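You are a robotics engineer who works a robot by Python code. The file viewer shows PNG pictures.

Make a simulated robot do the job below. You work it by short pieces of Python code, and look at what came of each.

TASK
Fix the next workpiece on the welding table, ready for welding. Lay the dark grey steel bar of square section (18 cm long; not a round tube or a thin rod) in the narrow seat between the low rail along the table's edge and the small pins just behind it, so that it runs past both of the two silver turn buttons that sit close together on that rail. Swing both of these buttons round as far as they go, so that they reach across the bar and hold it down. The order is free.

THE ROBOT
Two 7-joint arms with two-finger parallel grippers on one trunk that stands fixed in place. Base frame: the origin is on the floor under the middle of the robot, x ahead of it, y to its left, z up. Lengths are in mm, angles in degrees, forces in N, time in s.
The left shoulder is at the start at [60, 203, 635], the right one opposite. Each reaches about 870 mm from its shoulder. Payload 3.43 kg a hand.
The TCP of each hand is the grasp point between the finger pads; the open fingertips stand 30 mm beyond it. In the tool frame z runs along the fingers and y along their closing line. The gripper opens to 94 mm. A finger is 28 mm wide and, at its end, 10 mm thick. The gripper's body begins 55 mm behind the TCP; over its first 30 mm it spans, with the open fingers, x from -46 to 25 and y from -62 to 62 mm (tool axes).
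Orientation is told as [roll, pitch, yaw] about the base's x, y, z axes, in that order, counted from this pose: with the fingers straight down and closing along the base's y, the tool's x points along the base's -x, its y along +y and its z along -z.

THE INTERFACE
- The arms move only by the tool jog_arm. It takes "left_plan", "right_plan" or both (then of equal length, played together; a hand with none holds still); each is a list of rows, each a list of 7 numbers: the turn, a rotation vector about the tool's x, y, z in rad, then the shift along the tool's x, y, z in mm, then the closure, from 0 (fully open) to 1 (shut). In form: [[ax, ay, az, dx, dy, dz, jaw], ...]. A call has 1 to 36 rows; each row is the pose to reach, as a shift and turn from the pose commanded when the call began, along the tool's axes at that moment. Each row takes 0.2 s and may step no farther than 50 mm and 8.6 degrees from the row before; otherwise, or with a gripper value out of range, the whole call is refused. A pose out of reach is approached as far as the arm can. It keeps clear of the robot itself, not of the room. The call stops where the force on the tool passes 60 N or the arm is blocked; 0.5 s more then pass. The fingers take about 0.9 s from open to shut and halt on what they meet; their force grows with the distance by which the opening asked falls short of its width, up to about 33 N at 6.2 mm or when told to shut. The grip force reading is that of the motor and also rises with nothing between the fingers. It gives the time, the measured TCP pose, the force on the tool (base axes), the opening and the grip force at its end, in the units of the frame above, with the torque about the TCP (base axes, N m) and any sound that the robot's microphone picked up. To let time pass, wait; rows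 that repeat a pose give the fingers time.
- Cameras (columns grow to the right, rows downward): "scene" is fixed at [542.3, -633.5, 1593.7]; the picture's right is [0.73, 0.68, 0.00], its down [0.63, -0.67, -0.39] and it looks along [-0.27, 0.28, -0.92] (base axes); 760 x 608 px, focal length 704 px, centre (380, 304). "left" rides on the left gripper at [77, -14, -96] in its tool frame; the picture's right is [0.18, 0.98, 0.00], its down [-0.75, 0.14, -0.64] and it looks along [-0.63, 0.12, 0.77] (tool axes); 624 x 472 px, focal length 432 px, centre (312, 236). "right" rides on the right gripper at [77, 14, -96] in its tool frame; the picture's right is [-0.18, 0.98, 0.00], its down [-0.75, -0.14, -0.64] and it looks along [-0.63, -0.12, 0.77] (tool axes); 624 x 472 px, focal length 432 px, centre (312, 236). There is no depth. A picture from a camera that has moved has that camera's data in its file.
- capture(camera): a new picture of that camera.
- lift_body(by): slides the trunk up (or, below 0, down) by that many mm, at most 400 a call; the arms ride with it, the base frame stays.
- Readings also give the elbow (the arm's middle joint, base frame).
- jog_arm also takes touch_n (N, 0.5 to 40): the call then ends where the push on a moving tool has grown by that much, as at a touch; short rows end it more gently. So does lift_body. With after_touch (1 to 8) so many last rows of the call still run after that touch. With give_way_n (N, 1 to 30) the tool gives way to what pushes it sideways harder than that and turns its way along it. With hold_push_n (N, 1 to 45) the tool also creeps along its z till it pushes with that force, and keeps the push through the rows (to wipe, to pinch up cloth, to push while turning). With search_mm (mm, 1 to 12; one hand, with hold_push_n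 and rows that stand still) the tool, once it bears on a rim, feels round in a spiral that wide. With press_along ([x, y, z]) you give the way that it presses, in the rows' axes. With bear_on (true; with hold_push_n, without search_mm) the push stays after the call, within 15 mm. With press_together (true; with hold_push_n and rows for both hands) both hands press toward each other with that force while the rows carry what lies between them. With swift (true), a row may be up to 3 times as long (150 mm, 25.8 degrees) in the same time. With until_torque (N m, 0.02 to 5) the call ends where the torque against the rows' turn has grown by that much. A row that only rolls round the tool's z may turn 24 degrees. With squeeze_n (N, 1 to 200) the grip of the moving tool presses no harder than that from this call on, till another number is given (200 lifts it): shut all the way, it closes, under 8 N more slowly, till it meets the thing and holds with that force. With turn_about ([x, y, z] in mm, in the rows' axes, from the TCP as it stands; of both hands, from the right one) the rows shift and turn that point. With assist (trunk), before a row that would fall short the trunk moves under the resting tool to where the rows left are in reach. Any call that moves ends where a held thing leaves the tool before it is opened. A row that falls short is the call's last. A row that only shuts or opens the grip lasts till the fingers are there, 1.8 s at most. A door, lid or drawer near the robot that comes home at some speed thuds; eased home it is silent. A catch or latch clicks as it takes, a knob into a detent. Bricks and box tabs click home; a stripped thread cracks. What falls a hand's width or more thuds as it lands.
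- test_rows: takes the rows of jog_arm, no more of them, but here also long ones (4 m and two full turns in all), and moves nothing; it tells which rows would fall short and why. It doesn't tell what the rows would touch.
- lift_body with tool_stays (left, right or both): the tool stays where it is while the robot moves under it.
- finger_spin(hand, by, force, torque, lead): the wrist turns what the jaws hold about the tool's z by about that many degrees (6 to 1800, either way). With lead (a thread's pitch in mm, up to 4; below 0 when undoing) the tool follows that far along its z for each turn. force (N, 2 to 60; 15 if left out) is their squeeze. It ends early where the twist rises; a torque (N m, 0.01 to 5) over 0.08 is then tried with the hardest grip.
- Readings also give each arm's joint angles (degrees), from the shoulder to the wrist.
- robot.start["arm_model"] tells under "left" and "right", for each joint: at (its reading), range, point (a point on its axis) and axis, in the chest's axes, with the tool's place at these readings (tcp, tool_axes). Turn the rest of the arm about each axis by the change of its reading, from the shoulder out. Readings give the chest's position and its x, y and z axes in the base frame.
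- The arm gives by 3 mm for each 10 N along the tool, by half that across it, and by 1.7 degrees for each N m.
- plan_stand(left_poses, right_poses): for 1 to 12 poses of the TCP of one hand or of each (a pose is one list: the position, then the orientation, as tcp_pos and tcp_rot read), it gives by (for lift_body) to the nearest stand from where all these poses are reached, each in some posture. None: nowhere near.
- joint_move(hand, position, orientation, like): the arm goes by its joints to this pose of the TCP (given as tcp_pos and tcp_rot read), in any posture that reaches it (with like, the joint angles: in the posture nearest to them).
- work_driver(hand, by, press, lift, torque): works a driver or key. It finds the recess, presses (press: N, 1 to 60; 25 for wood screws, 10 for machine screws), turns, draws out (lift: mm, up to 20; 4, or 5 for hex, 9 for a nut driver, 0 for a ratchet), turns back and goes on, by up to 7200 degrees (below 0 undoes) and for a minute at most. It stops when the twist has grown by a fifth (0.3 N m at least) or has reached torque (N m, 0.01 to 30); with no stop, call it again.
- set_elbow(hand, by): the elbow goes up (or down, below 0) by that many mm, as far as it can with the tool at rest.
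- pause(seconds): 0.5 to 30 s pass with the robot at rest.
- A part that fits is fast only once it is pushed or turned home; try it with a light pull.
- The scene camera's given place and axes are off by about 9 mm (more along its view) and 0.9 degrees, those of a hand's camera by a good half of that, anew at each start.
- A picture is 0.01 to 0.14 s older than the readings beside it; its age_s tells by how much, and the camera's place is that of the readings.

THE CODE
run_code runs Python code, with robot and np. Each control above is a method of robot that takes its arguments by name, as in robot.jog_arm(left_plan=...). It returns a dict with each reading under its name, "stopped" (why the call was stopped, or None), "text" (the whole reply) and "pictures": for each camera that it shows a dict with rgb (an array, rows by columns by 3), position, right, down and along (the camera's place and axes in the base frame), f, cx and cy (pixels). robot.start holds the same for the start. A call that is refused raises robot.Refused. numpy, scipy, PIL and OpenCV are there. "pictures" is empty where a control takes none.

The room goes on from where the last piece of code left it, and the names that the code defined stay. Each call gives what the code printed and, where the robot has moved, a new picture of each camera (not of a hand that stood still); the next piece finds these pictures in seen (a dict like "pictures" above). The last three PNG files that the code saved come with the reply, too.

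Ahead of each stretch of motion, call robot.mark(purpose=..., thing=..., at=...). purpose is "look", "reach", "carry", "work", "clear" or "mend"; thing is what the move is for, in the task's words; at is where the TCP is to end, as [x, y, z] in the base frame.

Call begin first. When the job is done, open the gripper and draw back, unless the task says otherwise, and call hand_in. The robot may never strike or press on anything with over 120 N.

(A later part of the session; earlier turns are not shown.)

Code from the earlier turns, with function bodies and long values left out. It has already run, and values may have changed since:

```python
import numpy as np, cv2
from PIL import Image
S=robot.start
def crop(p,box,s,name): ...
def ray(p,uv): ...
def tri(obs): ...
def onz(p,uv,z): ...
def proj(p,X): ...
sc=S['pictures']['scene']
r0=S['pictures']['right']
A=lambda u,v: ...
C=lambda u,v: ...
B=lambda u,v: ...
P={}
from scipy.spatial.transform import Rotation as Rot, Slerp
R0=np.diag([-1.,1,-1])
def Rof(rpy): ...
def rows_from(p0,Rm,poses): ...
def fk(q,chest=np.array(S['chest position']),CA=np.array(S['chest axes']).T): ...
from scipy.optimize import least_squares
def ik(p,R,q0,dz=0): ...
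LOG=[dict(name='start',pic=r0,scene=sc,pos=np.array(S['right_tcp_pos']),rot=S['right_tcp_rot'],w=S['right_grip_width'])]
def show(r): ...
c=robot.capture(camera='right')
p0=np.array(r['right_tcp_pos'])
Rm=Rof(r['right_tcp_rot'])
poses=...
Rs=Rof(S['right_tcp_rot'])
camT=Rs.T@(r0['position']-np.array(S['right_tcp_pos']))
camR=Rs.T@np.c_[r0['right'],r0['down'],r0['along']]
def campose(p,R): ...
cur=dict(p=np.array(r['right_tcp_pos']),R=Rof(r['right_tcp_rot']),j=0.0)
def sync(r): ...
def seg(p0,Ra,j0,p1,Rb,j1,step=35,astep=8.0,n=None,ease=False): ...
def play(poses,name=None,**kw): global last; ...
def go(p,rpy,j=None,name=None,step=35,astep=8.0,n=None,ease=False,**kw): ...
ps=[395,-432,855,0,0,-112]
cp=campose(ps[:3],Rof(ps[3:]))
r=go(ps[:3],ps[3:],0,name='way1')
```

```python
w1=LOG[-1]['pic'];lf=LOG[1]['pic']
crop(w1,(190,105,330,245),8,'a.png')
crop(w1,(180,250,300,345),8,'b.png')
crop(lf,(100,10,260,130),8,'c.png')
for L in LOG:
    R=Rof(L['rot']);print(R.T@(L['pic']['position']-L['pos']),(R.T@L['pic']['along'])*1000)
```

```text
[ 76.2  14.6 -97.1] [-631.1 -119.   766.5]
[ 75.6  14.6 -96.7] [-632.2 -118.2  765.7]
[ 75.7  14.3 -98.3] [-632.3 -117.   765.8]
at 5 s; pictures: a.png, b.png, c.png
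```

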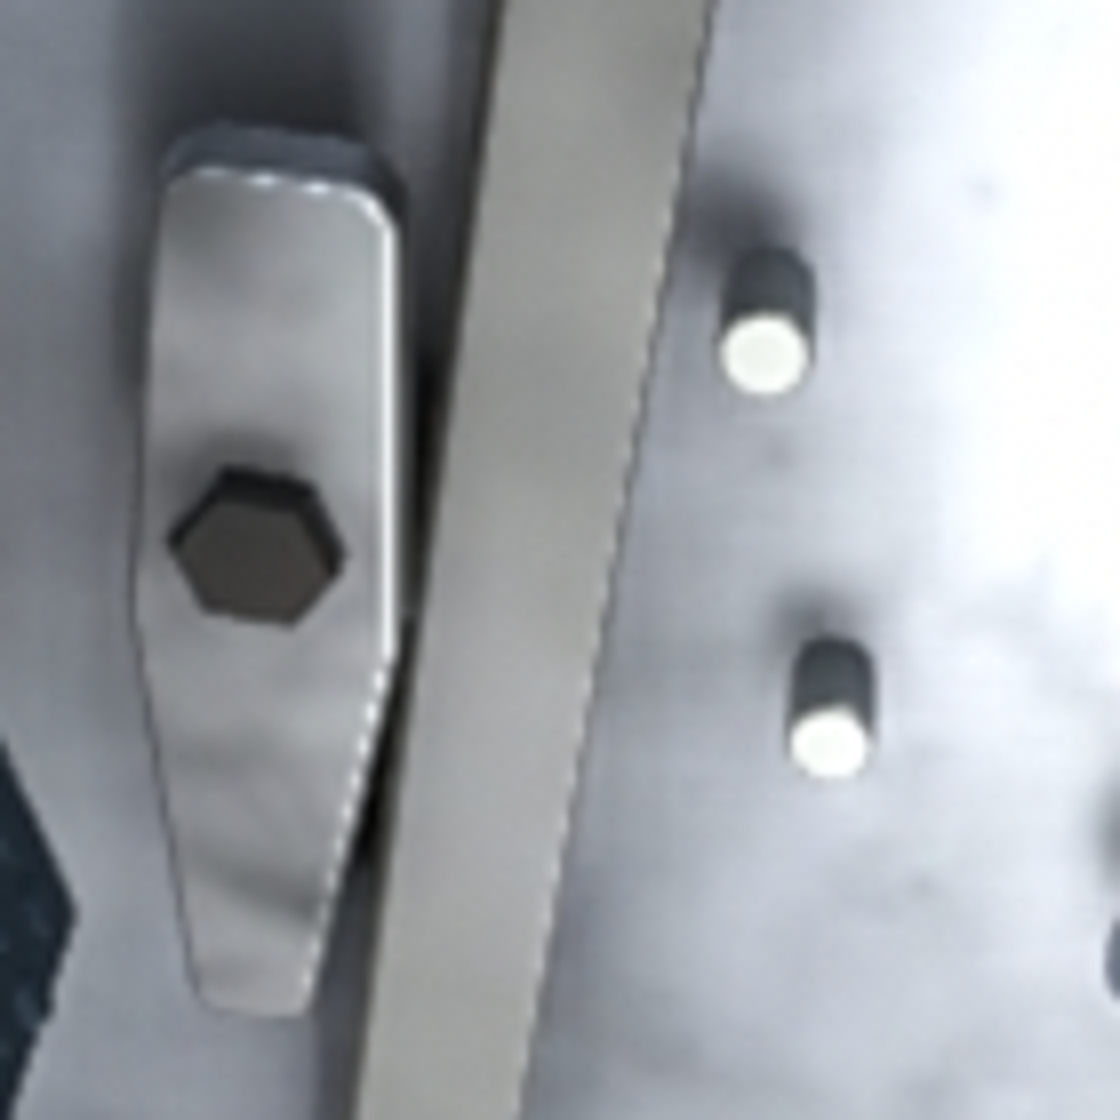

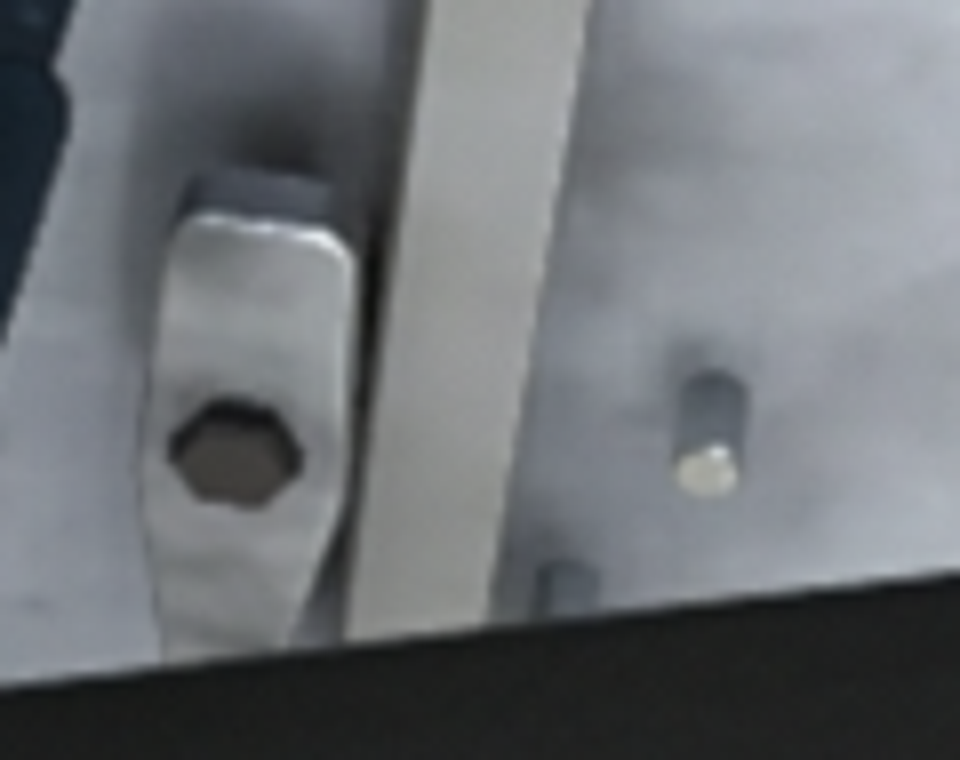

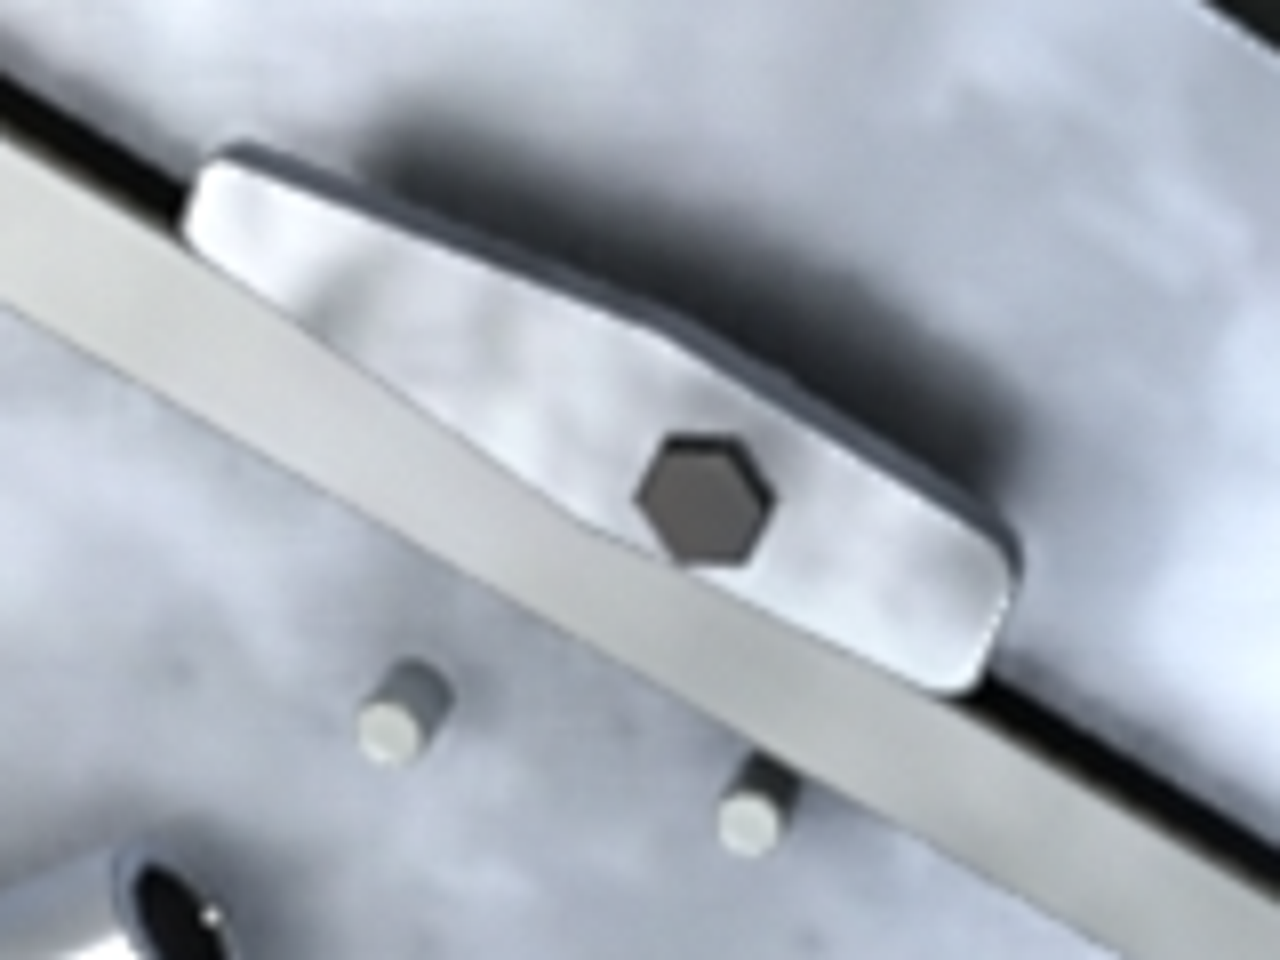

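```python
print(last['pictures']['right']['position'],w1['position'],seen['right']['position'])
Wa=lambda u,v:(190+u/8,105+v/8);Wb=lambda u,v:(180+u/8,250+v/8);Lc=lambda u,v:(100+u/8,10+v/8)
OBS={'hex2':[('s',A(832,173)),(0,C(676,411)),(1,Lc(699,509)),(2,Wa(253,561))],
'hex1':[('s',A(329,190)),(2,Wb(235,463))],
'pin4':[('s',A(906,323)),(0,C(711,576)),(1,Lc(749,824)),(2,Wa(764,354))],
'pin3':[('s',A(767,374)),(0,C(508,526)),(1,Lc(388,733)),(2,Wa(829,742))],
'pin2':[('s',A(296,391)),(2,Wb(706,472))],
'pin4b':[(2,Wa(769,288))],
'pin3b':[(0,C(524,503)),(1,Lc(421,692)),(2,Wa(833,672))],
'tip2':[('s',A(636,198)),(0,C(381,240)),(1,Lc(194,197)),(2,Wa(255,1017))],
'tail2':[('s',A(948,170)),(0,C(848,478)),(1,Lc(995,632)),(2,Wa(283,180))]}
def pic(k): return sc if k=='s' else LOG[k]['pic']
for n,o in OBS.items():
    h=[(pic(k),uv) for k,uv in o if k!='s']
    if len(o)>1: print(n,*tri([(pic(k),uv) for k,uv in o]), '| hand only',*(tri(h) if len(h)>1 else ()))
crop(w1,(500,20,624,190),6,'a.png')
crop(lf,(170,225,390,335),6,'b.png')
crop(sc,(360,460,610,570),5,'c.png')
```

```text
Traceback (most recent call last):
  File "code10", line 2, in <module>
    print(last['pictures']['right']['position'],w1['position'],seen['right']['position'])
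          ~~~~~~~~~~~~~~~~^^^^^^^^^
KeyError: 'right'
at 5 s; pictures: none, as the robot has not moved
```

```python
print(w1['position'],seen['right']['position'])
Wa=lambda u,v:(190+u/8,105+v/8);Wb=lambda u,v:(180+u/8,250+v/8);Lc=lambda u,v:(100+u/8,10+v/8)
OBS={'hex2':[('s',A(832,173)),(0,C(676,411)),(1,Lc(699,509)),(2,Wa(253,561))],
'hex1':[('s',A(329,190)),(2,Wb(235,463))],
'pin4':[('s',A(906,323)),(0,C(711,576)),(1,Lc(749,824)),(2,Wa(764,354))],
'pin3':[('s',A(767,374)),(0,C(508,526)),(1,Lc(388,733)),(2,Wa(829,742))],
'pin2':[('s',A(296,391)),(2,Wb(706,472))],
'pin4b':[(2,Wa(769,288))],
'pin3b':[(0,C(524,503)),(1,Lc(421,692)),(2,Wa(833,672))],
'tip2':[('s',A(636,198)),(0,C(381,240)),(1,Lc(194,197)),(2,Wa(255,1017))],
'tail2':[('s',A(948,170)),(0,C(848,478)),(1,Lc(995,632)),(2,Wa(283,180))]}
def pic(k): return sc if k=='s' else LOG[k]['pic']
for n,o in OBS.items():
    h=[(pic(k),uv) for k,uv in o if k!='s']
    if len(o)>1: print(n,*tri([(pic(k),uv) for k,uv in o]), '| hand only',*(tri(h) if len(h)>1 else ()))
crop(w1,(500,20,624,190),6,'a.png')
crop(lf,(170,225,390,335),6,'b.png')
crop(sc,(360,460,610,570),5,'c.png')
```

```text
[ 435.9 -364.8  955.6] [ 435.9 -364.8  955.6]
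hex2 [ 313.1 -455.7  717.8] [4.2, 1.8, 2.1, 4.9] | hand only [ 311.4 -453.5  722.6] [1.6, 1.7, 3.2]
hex1 [ 224.6 -549.2  723.7] [2.8, 2.8] | hand only
pin4 [ 351.8 -469.   700.9] [3.7, 1.6, 2.4, 5.0] | hand only [ 349.7 -466.7  706.1] [1.6, 2.0, 3.6]
pin3 [ 334.8 -503.7  700.9] [3.8, 1.9, 2.1, 5.0] | hand only [ 332.9 -501.   705.8] [1.9, 1.7, 3.6]
pin2 [ 252.  -590.5  707.5] [3.0, 3.0] | hand only
pin3b [ 333.  -500.9  695.1] [1.3, 2.2, 3.5] | hand only [ 333.  -500.9  695.1] [1.3, 2.2, 3.5]
tip2 [ 278.5 -494.9  711.5] [4.3, 1.7, 2.4, 4.9] | hand only [ 277.2 -492.7  715.7] [1.6, 2.0, 3.6]
tail2 [ 333.  -433.   710.7] [4.1, 2.0, 2.6, 5.3] | hand only [ 331.  -431.1  715.7] [1.8, 2.1, 4.0]
at 5 s; pictures: a.png, b.png, c.png
```

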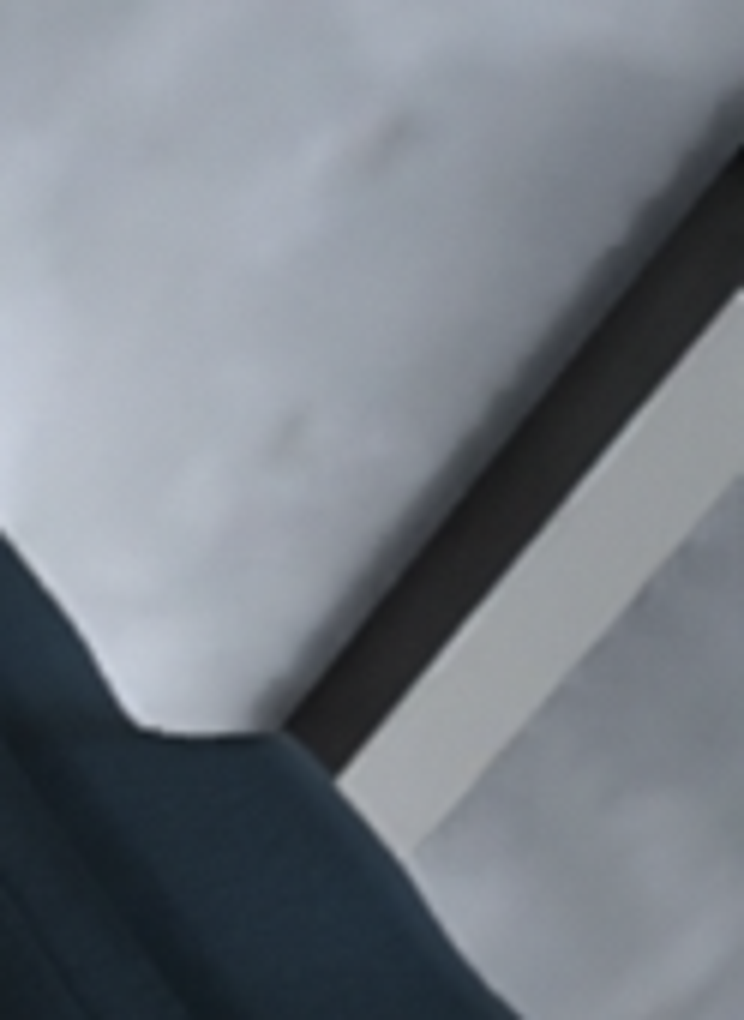

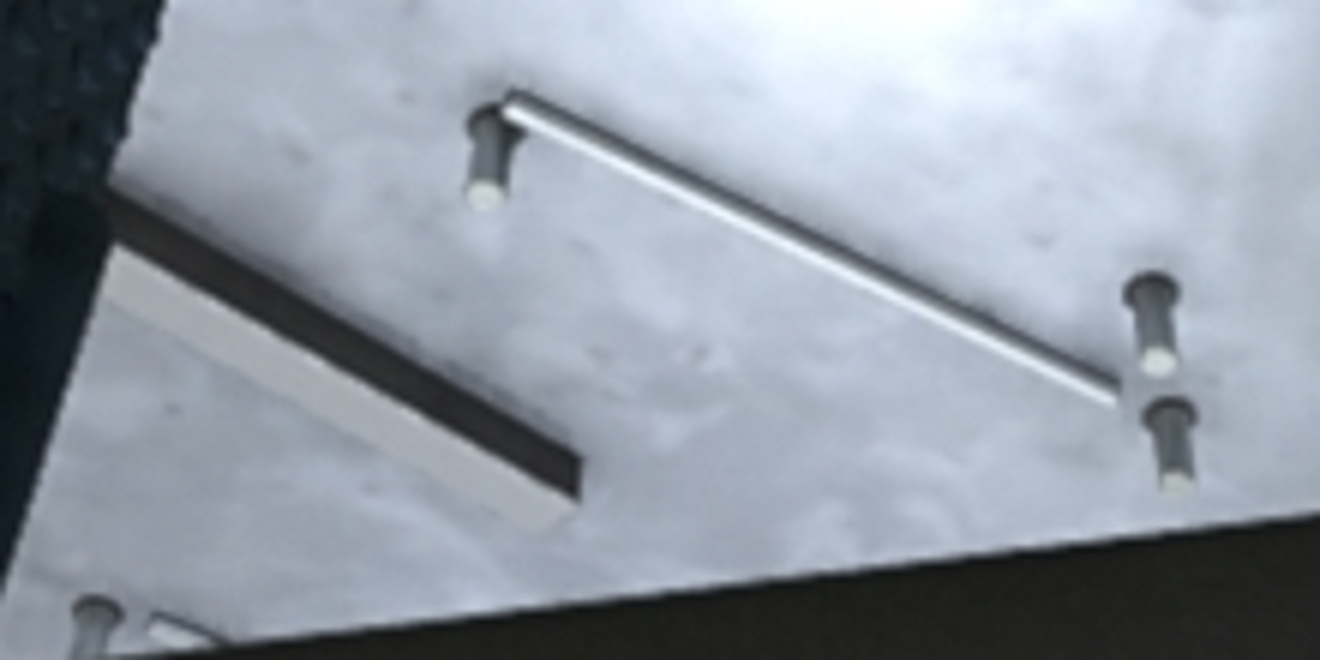

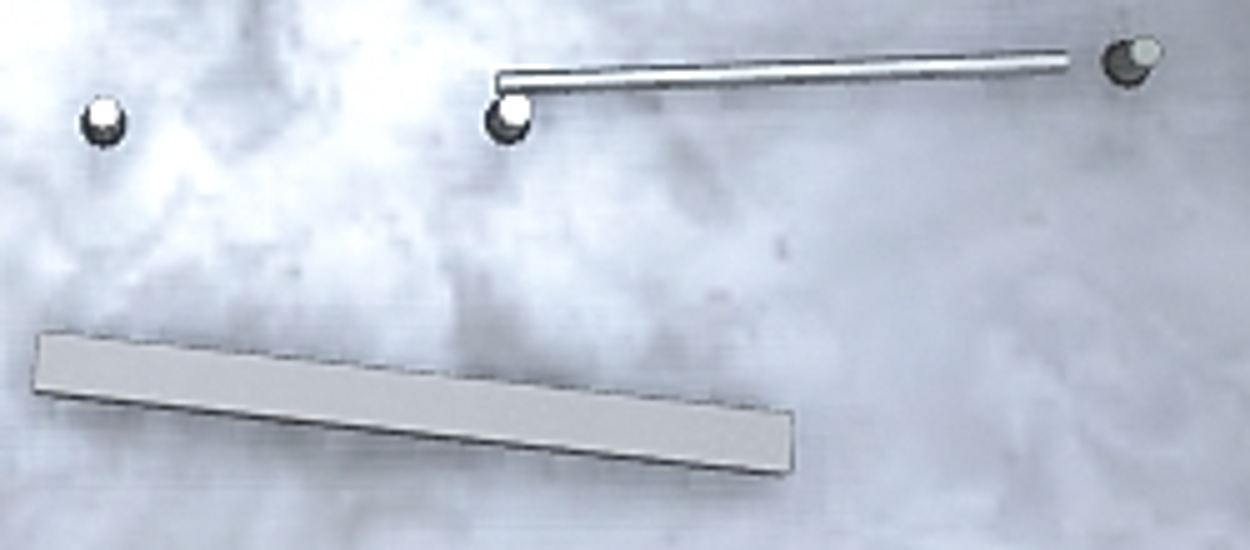

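```python
def crop2(p,box,s,name,g=0.6):
    im=Image.fromarray((255*(p['rgb']/255.)**g).astype(np.uint8)).crop(box)
    im=im.resize((im.width*s,im.height*s),Image.BICUBIC); im.save(name)
crop2(w1,(110,140,230,290),8,'a.png');crop2(lf,(430,85,550,235),8,'b.png');crop2(w1,(430,85,550,235),8,'c.png')
cp=campose([0,0,0],np.eye(3))
for x in(-14,14):
  for y in(-47,47): print(x,y,proj(cp,[x,y,30]))
```

```text
-14 -47 [195.  222.5]
-14 47 [451.4 183.5]
14 -47 [165.2 157.6]
14 47 [453.2 107.9]
at 5 s; pictures: a.png, b.png, c.png
```

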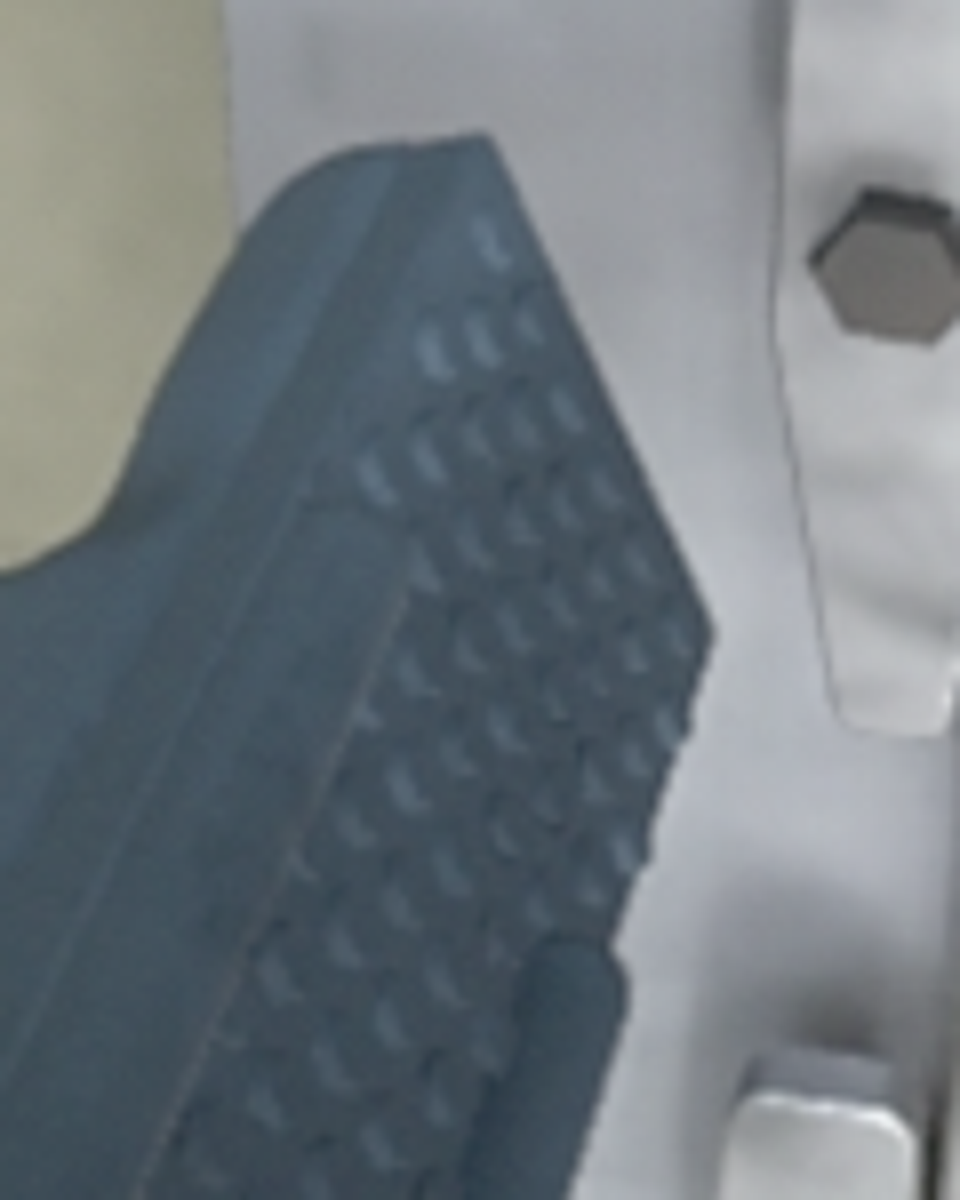

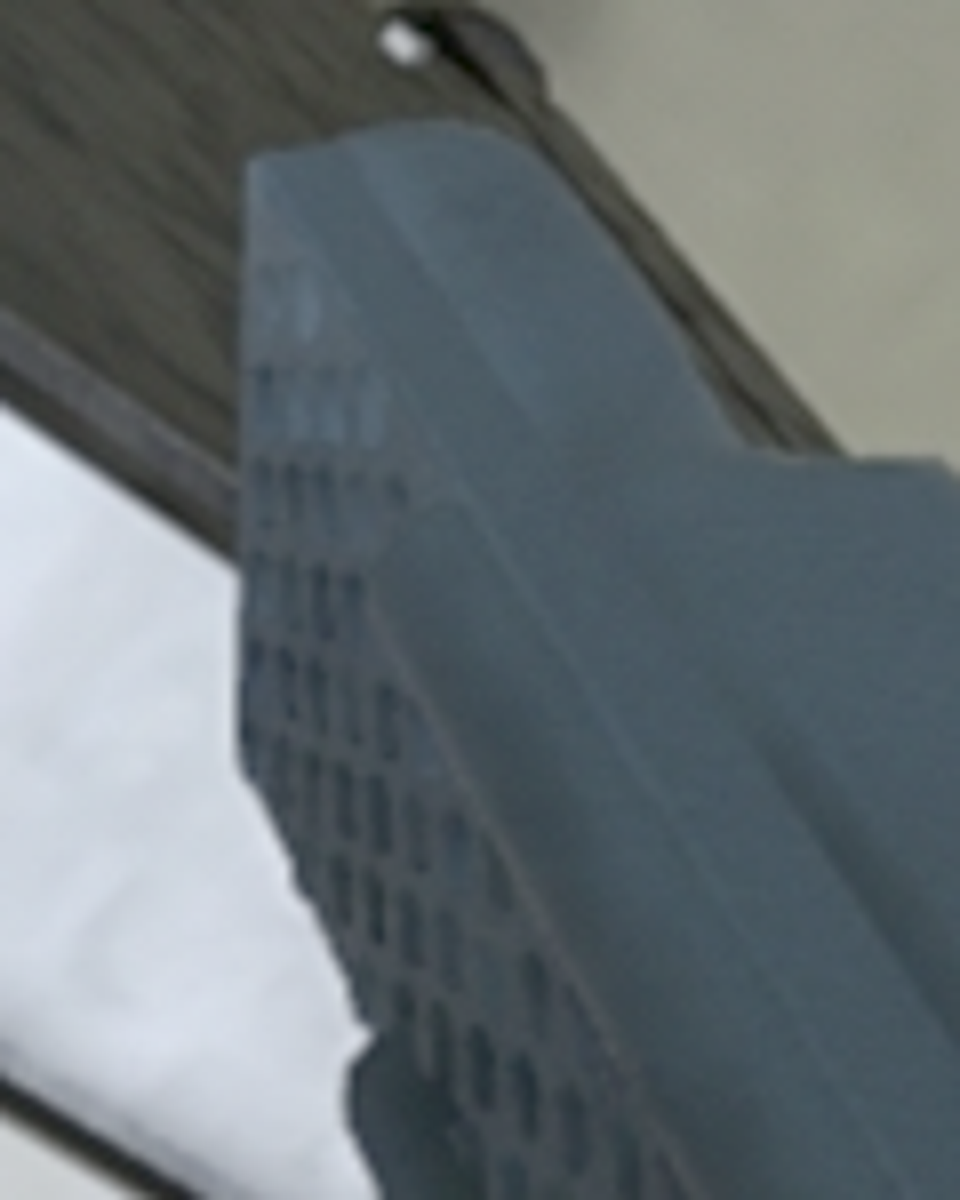

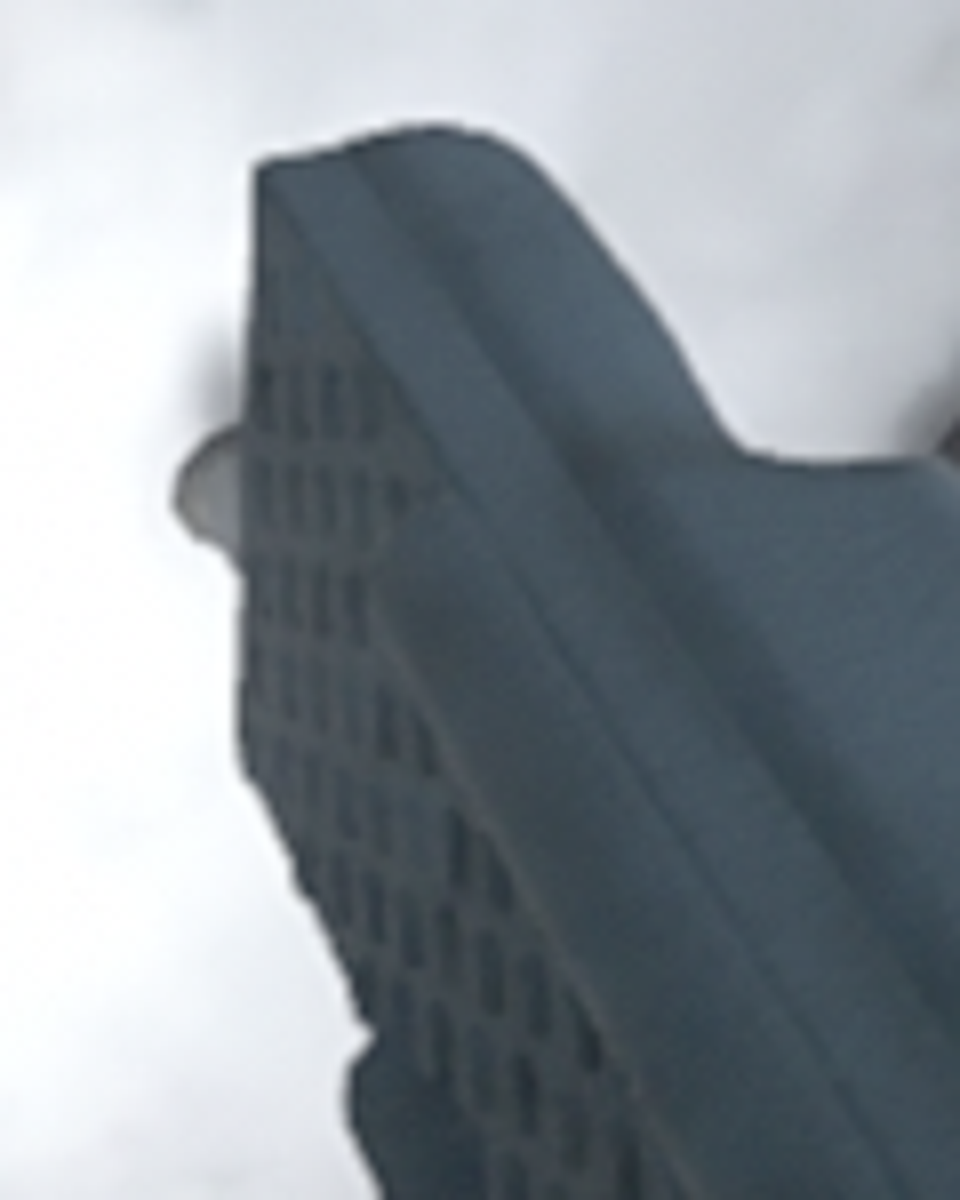

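```python
FING=[((14,-47,30),(171.0,156.3)),((-14,-47,30),(199.8,219.0)),((14,47,30),(461.4,105.0)),((-14,47,30),(459.8,180.3))]
Lb=lambda u,v:(170+u/6,225+v/6);Sc=lambda u,v:(360+u/5,460+v/5);Wc=lambda u,v:(500+u/6,20+v/6)
OBS.update({'stud2':[('s',Sc(514,109)),(0,(150+379/4,180+461/4)),(1,Lb(484,194))],
'stud3':[('s',Sc(1145,49)),(1,Lb(1178,481))],
'pin1':[('s',A(158,350))],'pin2b':[(2,Wb(714,396))],'pin1b':[(2,Wb(568,580))],
'barBn':[('s',Sc(792,411)),(1,Lb(579,504))],'barBf':[('s',Sc(790,470)),(1,Lb(534,534))],'barBnb':[(1,Lb(582,458))],
'barAn':[('s',Sc(39,332))],'barAf':[('s',Sc(35,390))]})
LINES=[('barAn','barBn',2,Wc(335,778)),('barAn','barBn',2,Wc(740,291)),('barAf','barBf',2,Wc(415,852)),('barAf','barBf',2,Wc(740,477)),('barAn','barBn',1,Lb(115,240)),
('barAnb','barBnb',2,Wc(286,728)),('barAnb','barBnb',2,Wc(740,148)),('barAnb','barBnb',1,Lb(110,185))]
camTs=[];camRs=[]
def nominal():
    global camT,camR
    camT=np.mean([Rof(L['rot']).T@(L['pic']['position']-L['pos']) for L in LOG],0)
    camR=Rot.from_matrix([Rof(L['rot']).T@np.c_[L['pic']['right'],L['pic']['down'],L['pic']['along']] for L in LOG]).mean().as_matrix()
def corr(p,e):
    Cc=np.c_[p['right'],p['down'],p['along']];C2=Cc@Rot.from_rotvec(np.radians(e[3:])).as_matrix()
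    q=dict(p);q.update(position=np.array(p['position'])+Cc@e[:3],right=C2[:,0],down=C2[:,1],along=C2[:,2]);return q
def BA(extra=None,verbose=True):
    global X,eh,es,ev,cov
    nominal()
    names=list(OBS)+[n for l in LINES for n in l[:2] if n not in OBS];names=list(dict.fromkeys(names))
    x0=[]
    for n in names:
        if n in X: x0.append(X[n])
        elif n in OBS: x0.append(onz(pic(OBS[n][0][0]),OBS[n][0][1],705))
        else: x0.append(onz(pic(OBS[n[:-1]][0][0]),OBS[n[:-1]][0][1],695))
    nv=len(LOG)
    def unpack(z):
        return z[:6],z[6:12],z[12:12+6*nv].reshape(nv,6),dict(zip(names,z[12+6*nv:].reshape(-1,3)))
    def f(z,lab=False):
        eh,es,ev,X=unpack(z);res=[];
        cams={'s':corr(sc,es)}
        for i in range(nv): cams[i]=corr(corr(LOG[i]['pic'],ev[i]),eh)
        def add(l,v): res.append((l,np.atleast_1d(v)))
        add('ph',eh/np.array([3,3,4,.35,.35,.35]));add('ps',es/np.array([6,6,12,.6,.6,.6]));add('pv',(ev/np.array([.3,.3,.3,.04,.04,.04])).ravel())
        for n,o in OBS.items():
            for k,uv in o: add((n,k),(proj(cams[k],X[n])-uv)/(0.8 if n[:2] in('ti','ta') else 0.35))
        for a,b,k,uv in LINES:
            o,d=ray(cams[k],uv);nn=np.cross(X[a]-o,X[b]-o);add((a,b,k),(d@nn)/np.linalg.norm(nn)*cams[k]['f']/0.4)
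        ct=corr(campose([0,0,0],np.eye(3)),eh)
        for x,uv in FING: add(('f',x),(proj(ct,x)-uv)/1.0)
        add('len',[(np.linalg.norm(X['barAn']-X['barBn'])-180)/.3,(np.linalg.norm(X['barAf']-X['barBf'])-180)/.3])
        add('par',(X['barAn']-X['barAf']-X['barBn']+X['barBf'])/.1)
        for g in GROUPS:
            for n in g[1:]: add(('z',n),(X[n][2]-X[g[0]][2])/.1)
        for n in names:
            if n.endswith('b') and n[:-1] in X: add(('v',n),(X[n]-X[n[:-1]])[:2]/.05)
        if extra:
            for l,v in extra(X): add(l,v)
        return res if lab else np.concatenate([v for l,v in res])
    s=least_squares(f,np.r_[np.zeros(12+6*nv),np.ravel(x0)])
    eh,es,ev,X=unpack(s.x);cov=np.linalg.pinv(s.jac.T@s.jac);sd=unpack(np.sqrt(np.diag(cov)))
    print('cost',s.cost,'eh',eh[:3],np.round(eh[3:],2).tolist(),'es',es[:3],np.round(es[3:],2).tolist())
    if verbose:
        for n in names: print(n,X[n],sd[3][n])
    print([(l,v) for l,v in f(s.x,True) if np.abs(v).max()>2])
GROUPS=[['pin1','pin2','pin3','pin4'],['hex1','hex2'],['stud2','stud3'],['barAn','barAf','barBn','barBf'],['pin1b','pin2b','pin3b','pin4b','barAnb','barBnb']]
X={};BA()
print('bar w',np.linalg.norm(X['barAn']-X['barAf']))
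```

```text
cost 24.952829720729298 eh [-0.9 -0.3  0.3] [-0.17, -0.52, 0.05] es [-6.3 -5.2  7.7] [0.17, 0.15, 0.23]
hex2 [ 309.8 -454.6  725.4] [0.3 0.4 0.8]
hex1 [ 218.9 -545.9  725.4] [0.7 0.6 0.8]
pin4 [ 347.6 -467.9  709.2] [0.4 0.4 0.8]
pin3 [ 330.8 -501.8  709.1] [0.4 0.4 0.8]
pin2 [ 246.1 -587.   709.2] [0.7 0.6 0.8]
pin4b [ 347.6 -467.9  698.2] [0.4 0.4 0.8]
pin3b [ 330.8 -501.8  698.2] [0.4 0.4 0.8]
tip2 [ 275.6 -493.   719.2] [0.5 0.6 1.1]
tail2 [ 329.5 -432.5  718.9] [0.4 0.5 1. ]
stud2 [ 515.1 -464.2  715.9] [0.6 0.7 1. ]
stud3 [ 618.6 -348.1  715.9] [0.9 1.  1. ]
pin1 [ 212.4 -603.8  709.2] [0.9 0.7 0.8]
pin2b [ 246.1 -587.   698.2] [0.7 0.6 0.8]
pin1b [ 212.4 -603.8  698.2] [0.9 0.7 0.8]
barBn [ 608.5 -471.6  710.5] [0.6 1.  0.8]
barBf [ 616.7 -482.8  710.5] [0.7 1.  0.8]
barBnb [ 608.5 -471.6  698.2] [0.6 1.  0.8]
barAn [ 465.1 -580.1  710.5] [0.7 0.7 0.8]
barAf [ 473.3 -591.3  710.5] [0.8 0.7 0.8]
barAnb [ 465.1 -580.1  698.2] [0.7 0.7 0.8]
[]
bar w 13.866871519958659
at 5 s; pictures: none, as the robot has not moved
```

```python
def tcp_from_cam(p):
    Cc=np.c_[p['right'],p['down'],p['along']];R=Rot.from_matrix(Cc@camR.T).as_matrix()
    return np.array(p['position'])-R@camT,R
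def rpy(R): return Rot.from_matrix(R@R0.T).as_euler('xyz',degrees=True)
sync(last)
robot.mark(purpose='reach',thing='dark grey steel bar',at=[541,-531.5,736])
r=go([541,-531.5,768],[0,0,-142.9],0.6,name='hover',step=30)
crop2(LOG[-1]['pic'],(0,0,624,350),2,'a.png',0.8)
p,R=tcp_from_cam(LOG[-1]['pic']);print(p,rpy(R))
```

```text
{'stopped': None, 'time_s': 7.0, 'right_tcp_pos': [542.2, -532.9, 769.4], 'right_tcp_rot': [0.1, 0.1, -143.2], 'right_contact_force': [1.3, -0.3, 0.4], 'right_wrist_torque': [-0.05, 0.01, 0.02], 'right_grip_width': 37.7, 'right_gripper_force': 0.0, 'right_joint angles': [30.2, 35.8, 16.4, 39.1, -29.0, 98.3, 119.6], 'right_elbow': [263.7, -391.3, 899.9], "right joints allow a turn about the tool's z of": [60.0, -300.0], 'chest position': [1.2, -1.2, 691.1]}
[ 541.  -531.   768.6] [   0.2    0.1 -143.2]
at 7 s; pictures: scene, right, a.png
```

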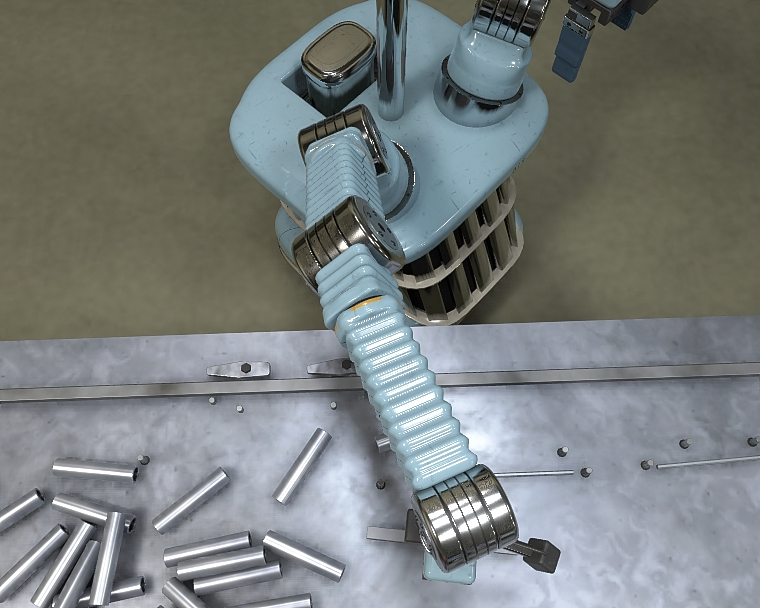

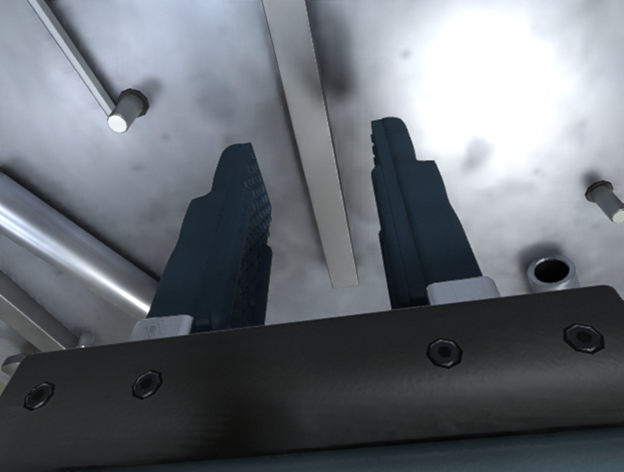

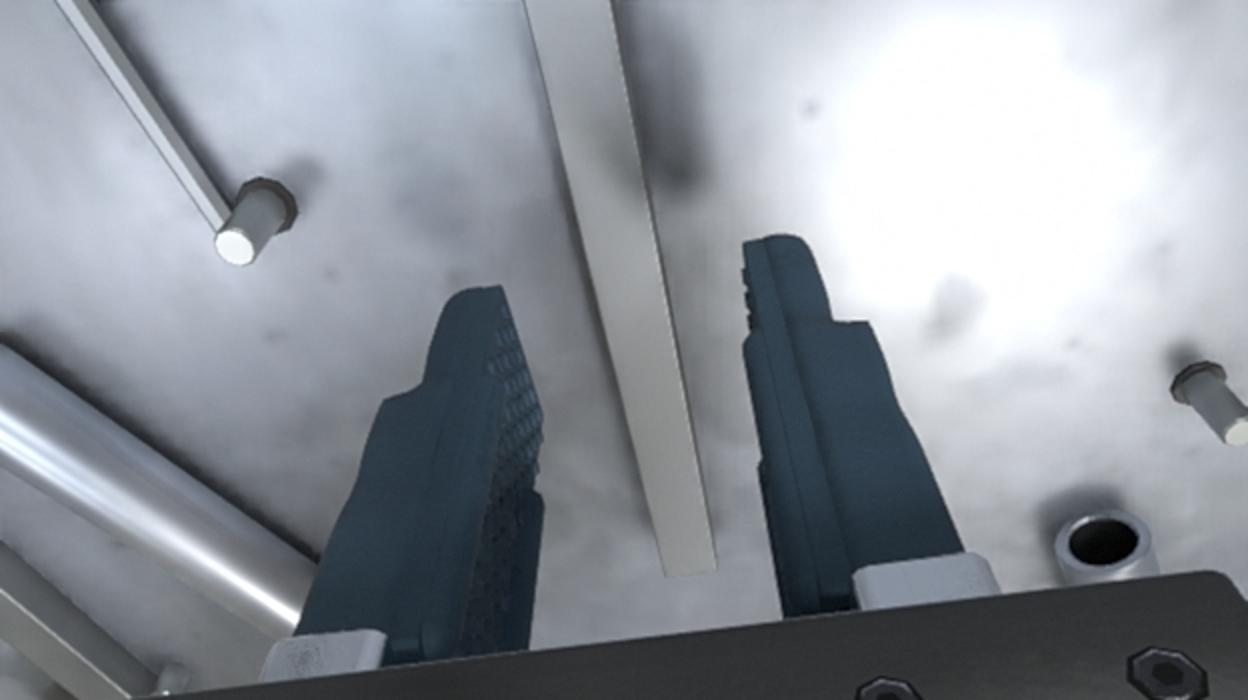

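```python
hv=LOG[-1]['pic']
c=robot.capture(camera='right');print(c['text'],c['pictures']['right']['position'],hv['position'],seen['right']['position'])
crop2(hv,(310,240,390,300),12,'a.png',1)
crop2(hv,(90,75,170,145),12,'b.png',1)
from scipy.ndimage import map_coordinates, gaussian_filter1d
def gray(p): return p['rgb'].astype(float).mean(2)
g=gray(hv)
for row in (5,60,120,200,270):
    a=int(263+row*(333-263)/288);b=int(306+row*(358-306)/285)
    print(row,a-6,g[row,a-6:a+7].astype(int),b-6,g[row,b-6:b+7].astype(int))
```

```text
taken [ 610.  -496.9  866.2] [ 610.  -496.9  866.2] [ 610.  -496.9  866.2]
5 258 [146 148 151 147 122 116 160 162 159 158 158 157 157] 300 [149 150 150 149 150 127  77  63  66  71  71  75  81]
60 271 [110 106 101  97  93  90 124 138 139 139 140 140 139] 310 [111 109 109 108 112 123  83  57  56  56  56  56  58]
120 286 [ 58  55  55  49  54  93 132 136 135 136 135 137 137] 321 [146 146 145 146 146 148 116  76  76 102 107 110 111]
200 305 [ 77  71  65  61  56  59  88 110 115 115 115 117 117] 336 [128 126 127 128 130 136 119  74  70  87  86  88  92]
270 322 [122 118 117 117 117 112  95 113 118 120 122 124 122] 349 [131 130 131 131 129 133 130  95 103 122 125 125 125]
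at 7 s; pictures: a.png, b.png
```

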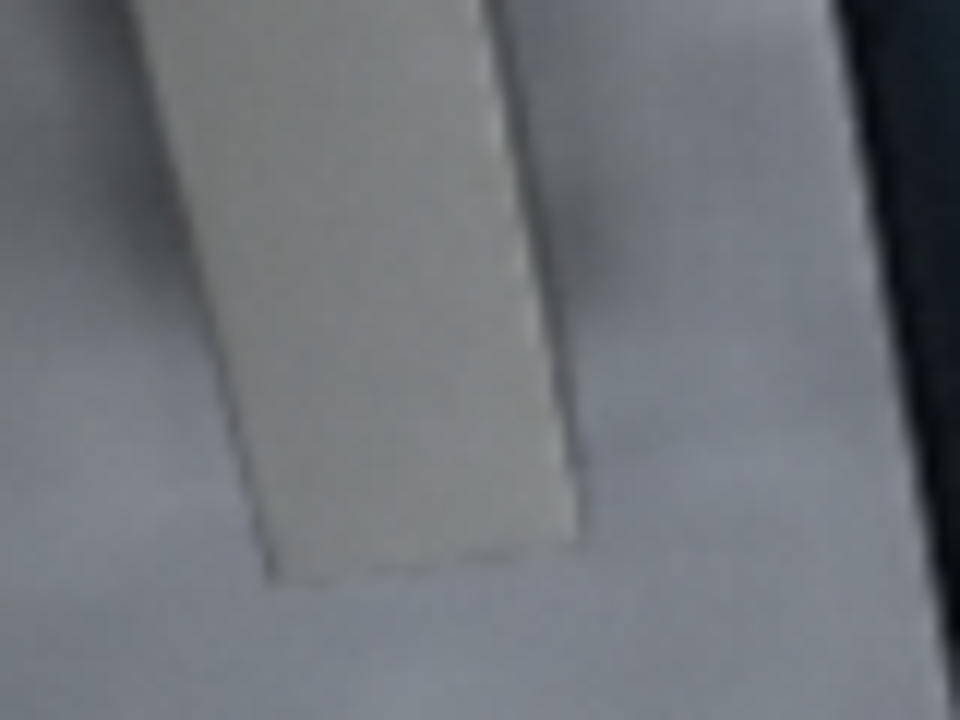

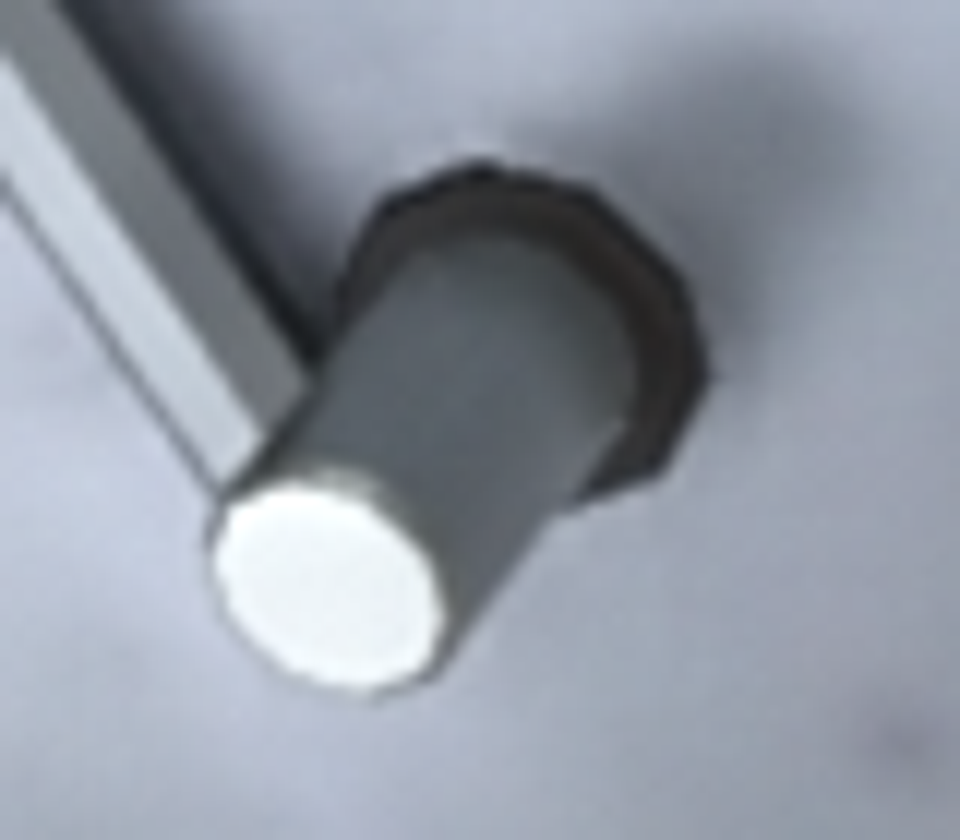

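```python
OBS['barAn'].append((3,(310+275/12,240+584/12)));OBS['barAf'].append((3,(310+581/12,240+541/12)))
OBS['stud2'].append((3,(90+329/12,75+586/12)))
for row,a,b in [(5.5,263.7,305.9),(60.5,277.1,316.4),(120.5,291.5,327.6),(200.5,311.4,342.8),(270.5,328.8,356.1)]:
    LINES+= [('barAn','barBn',3,(a,row)),('barAf','barBf',3,(b,row))]
FING+=[((14,-18.85,30),(250.3,142.6)),((14,18.85,30),(371.3,121.0))]
BA()
print('bar w',np.linalg.norm(X['barAn']-X['barAf']))
print(camT)
for L in LOG:
    p,R=tcp_from_cam(L['pic']);print(L['name'],p,L['pos'],np.round(rpy(R),2).tolist(),L['rot'])
g0=gray(r0);g1=gray(lf)
for col in (50,260,300,400,450):
    rr=int(20+ (col-20)*0.555);print(col,rr-12,g0[rr-12:rr+36,col].astype(int))
```

```text
cost 38.885127384994995 eh [-0.4 -0.2  0.4] [-0.13, -0.48, -0.11] es [-6.3 -7.2 10.3] [0.05, 0.14, -0.02]
hex2 [ 310.1 -454.2  725.5] [0.3 0.3 0.6]
hex1 [ 219.6 -545.7  725.5] [0.5 0.5 0.6]
pin4 [ 347.9 -467.4  709.4] [0.3 0.3 0.6]
pin3 [ 331.2 -501.3  709.3] [0.3 0.3 0.6]
pin2 [ 246.9 -586.5  709.4] [0.5 0.5 0.6]
pin4b [ 347.9 -467.4  698.5] [0.3 0.3 0.6]
pin3b [ 331.2 -501.3  698.5] [0.3 0.3 0.6]
tip2 [ 276.  -492.7  719.3] [0.4 0.5 0.9]
tail2 [ 329.7 -432.1  719. ] [0.4 0.4 0.9]
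stud2 [ 514.3 -462.8  717. ] [0.4 0.3 0.6]
stud3 [ 617.3 -346.8  717. ] [0.6 0.6 0.6]
pin1 [ 213.4 -603.3  709.4] [0.6 0.6 0.6]
pin2b [ 246.9 -586.5  698.5] [0.5 0.5 0.6]
pin1b [ 213.4 -603.3  698.4] [0.6 0.6 0.6]
barBn [ 608.1 -470.1  710.8] [0.4 0.5 0.6]
barBf [ 616.3 -480.8  710.8] [0.4 0.5 0.6]
barBnb [ 608.1 -470.1  698.4] [0.4 0.5 0.6]
barAn [ 465.3 -579.   710.8] [0.4 0.3 0.6]
barAf [ 473.5 -589.8  710.8] [0.4 0.4 0.6]
barAnb [ 465.3 -579.   698.4] [0.4 0.3 0.6]
[(('barBf', 1), array([2.2, 0.1])), (('f', (14, -18.85, 30)), array([ 2.5, -1.2])), (('f', (14, 18.85, 30)), array([-2.4,  0.4]))]
bar w 13.500219651247729
[ 75.9  13.9 -97.2]
start [ 287.4 -347.9  910.2] [ 287.8 -348.4  910.3] [0.05, 0.15, -0.06] [0.1, 0.1, 0.0]
lift [ 287.8 -347.8  967.6] [ 287.5 -348.4  968.1] [0.08, 0.17, -0.03] [0.1, 0.2, 0.0]
way1 [ 395.1 -430.1  858.3] [ 394.7 -429.7  857.1] [0.09, 0.08, -111.74] [0.1, 0.1, -111.8]
hover [ 541.3 -531.4  768.8] [ 542.2 -532.9  769.4] [0.18, 0.11, -143.16] [0.1, 0.1, -143.2]
50 24 [150 134 123 119 113  88  42   9  10  13  13  14  12  19  47  71 117 192
 223 217 213 213 213 211 211 211 212 211 210 212 213 213 213 213 211 210
 211 211 199 171 197 210 210 209 210 209 212 211]
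260 141 [215 208 196 186 160 143 134 126 113  74  29  14  17  18  17  23  46  76
 123 170 176 173 172 173 173 173 172 175 177 179 181 182 185 186 189 190
 183 190 214 215 211 211 211 212 214 216 223 229]
300 163 [251 252 252 252 247 227 204 185 177 163 103  40  22  25  24  22  28  53
  97 176 220 224 222 221 218 219 217 216 212 208 206 202 201 202 202 203
 197 214 245 251 250 251 252 253 253 253 252 249]
400 218 [190 183 176 170 165 160 153 145 130 115 110 103  69  26   9  11  12  10
  29  62 101 147 159 158 157 158 159 160 160 158 157 155 154 152 153 151
 146 157 170 172 171 167 166 166 166 164 163 164]
450 246 [164 162 158 154 151 148 145 141 134 119 113 113 106  71  26  13  14  12
  21  50  94 148 166 164 162 161 161 164 164 165 163 163 161 163 162 161
 162 171 173 176 175 170 164 164 167 175 179 180]
at 7 s; pictures: none, as the robot has not moved
```

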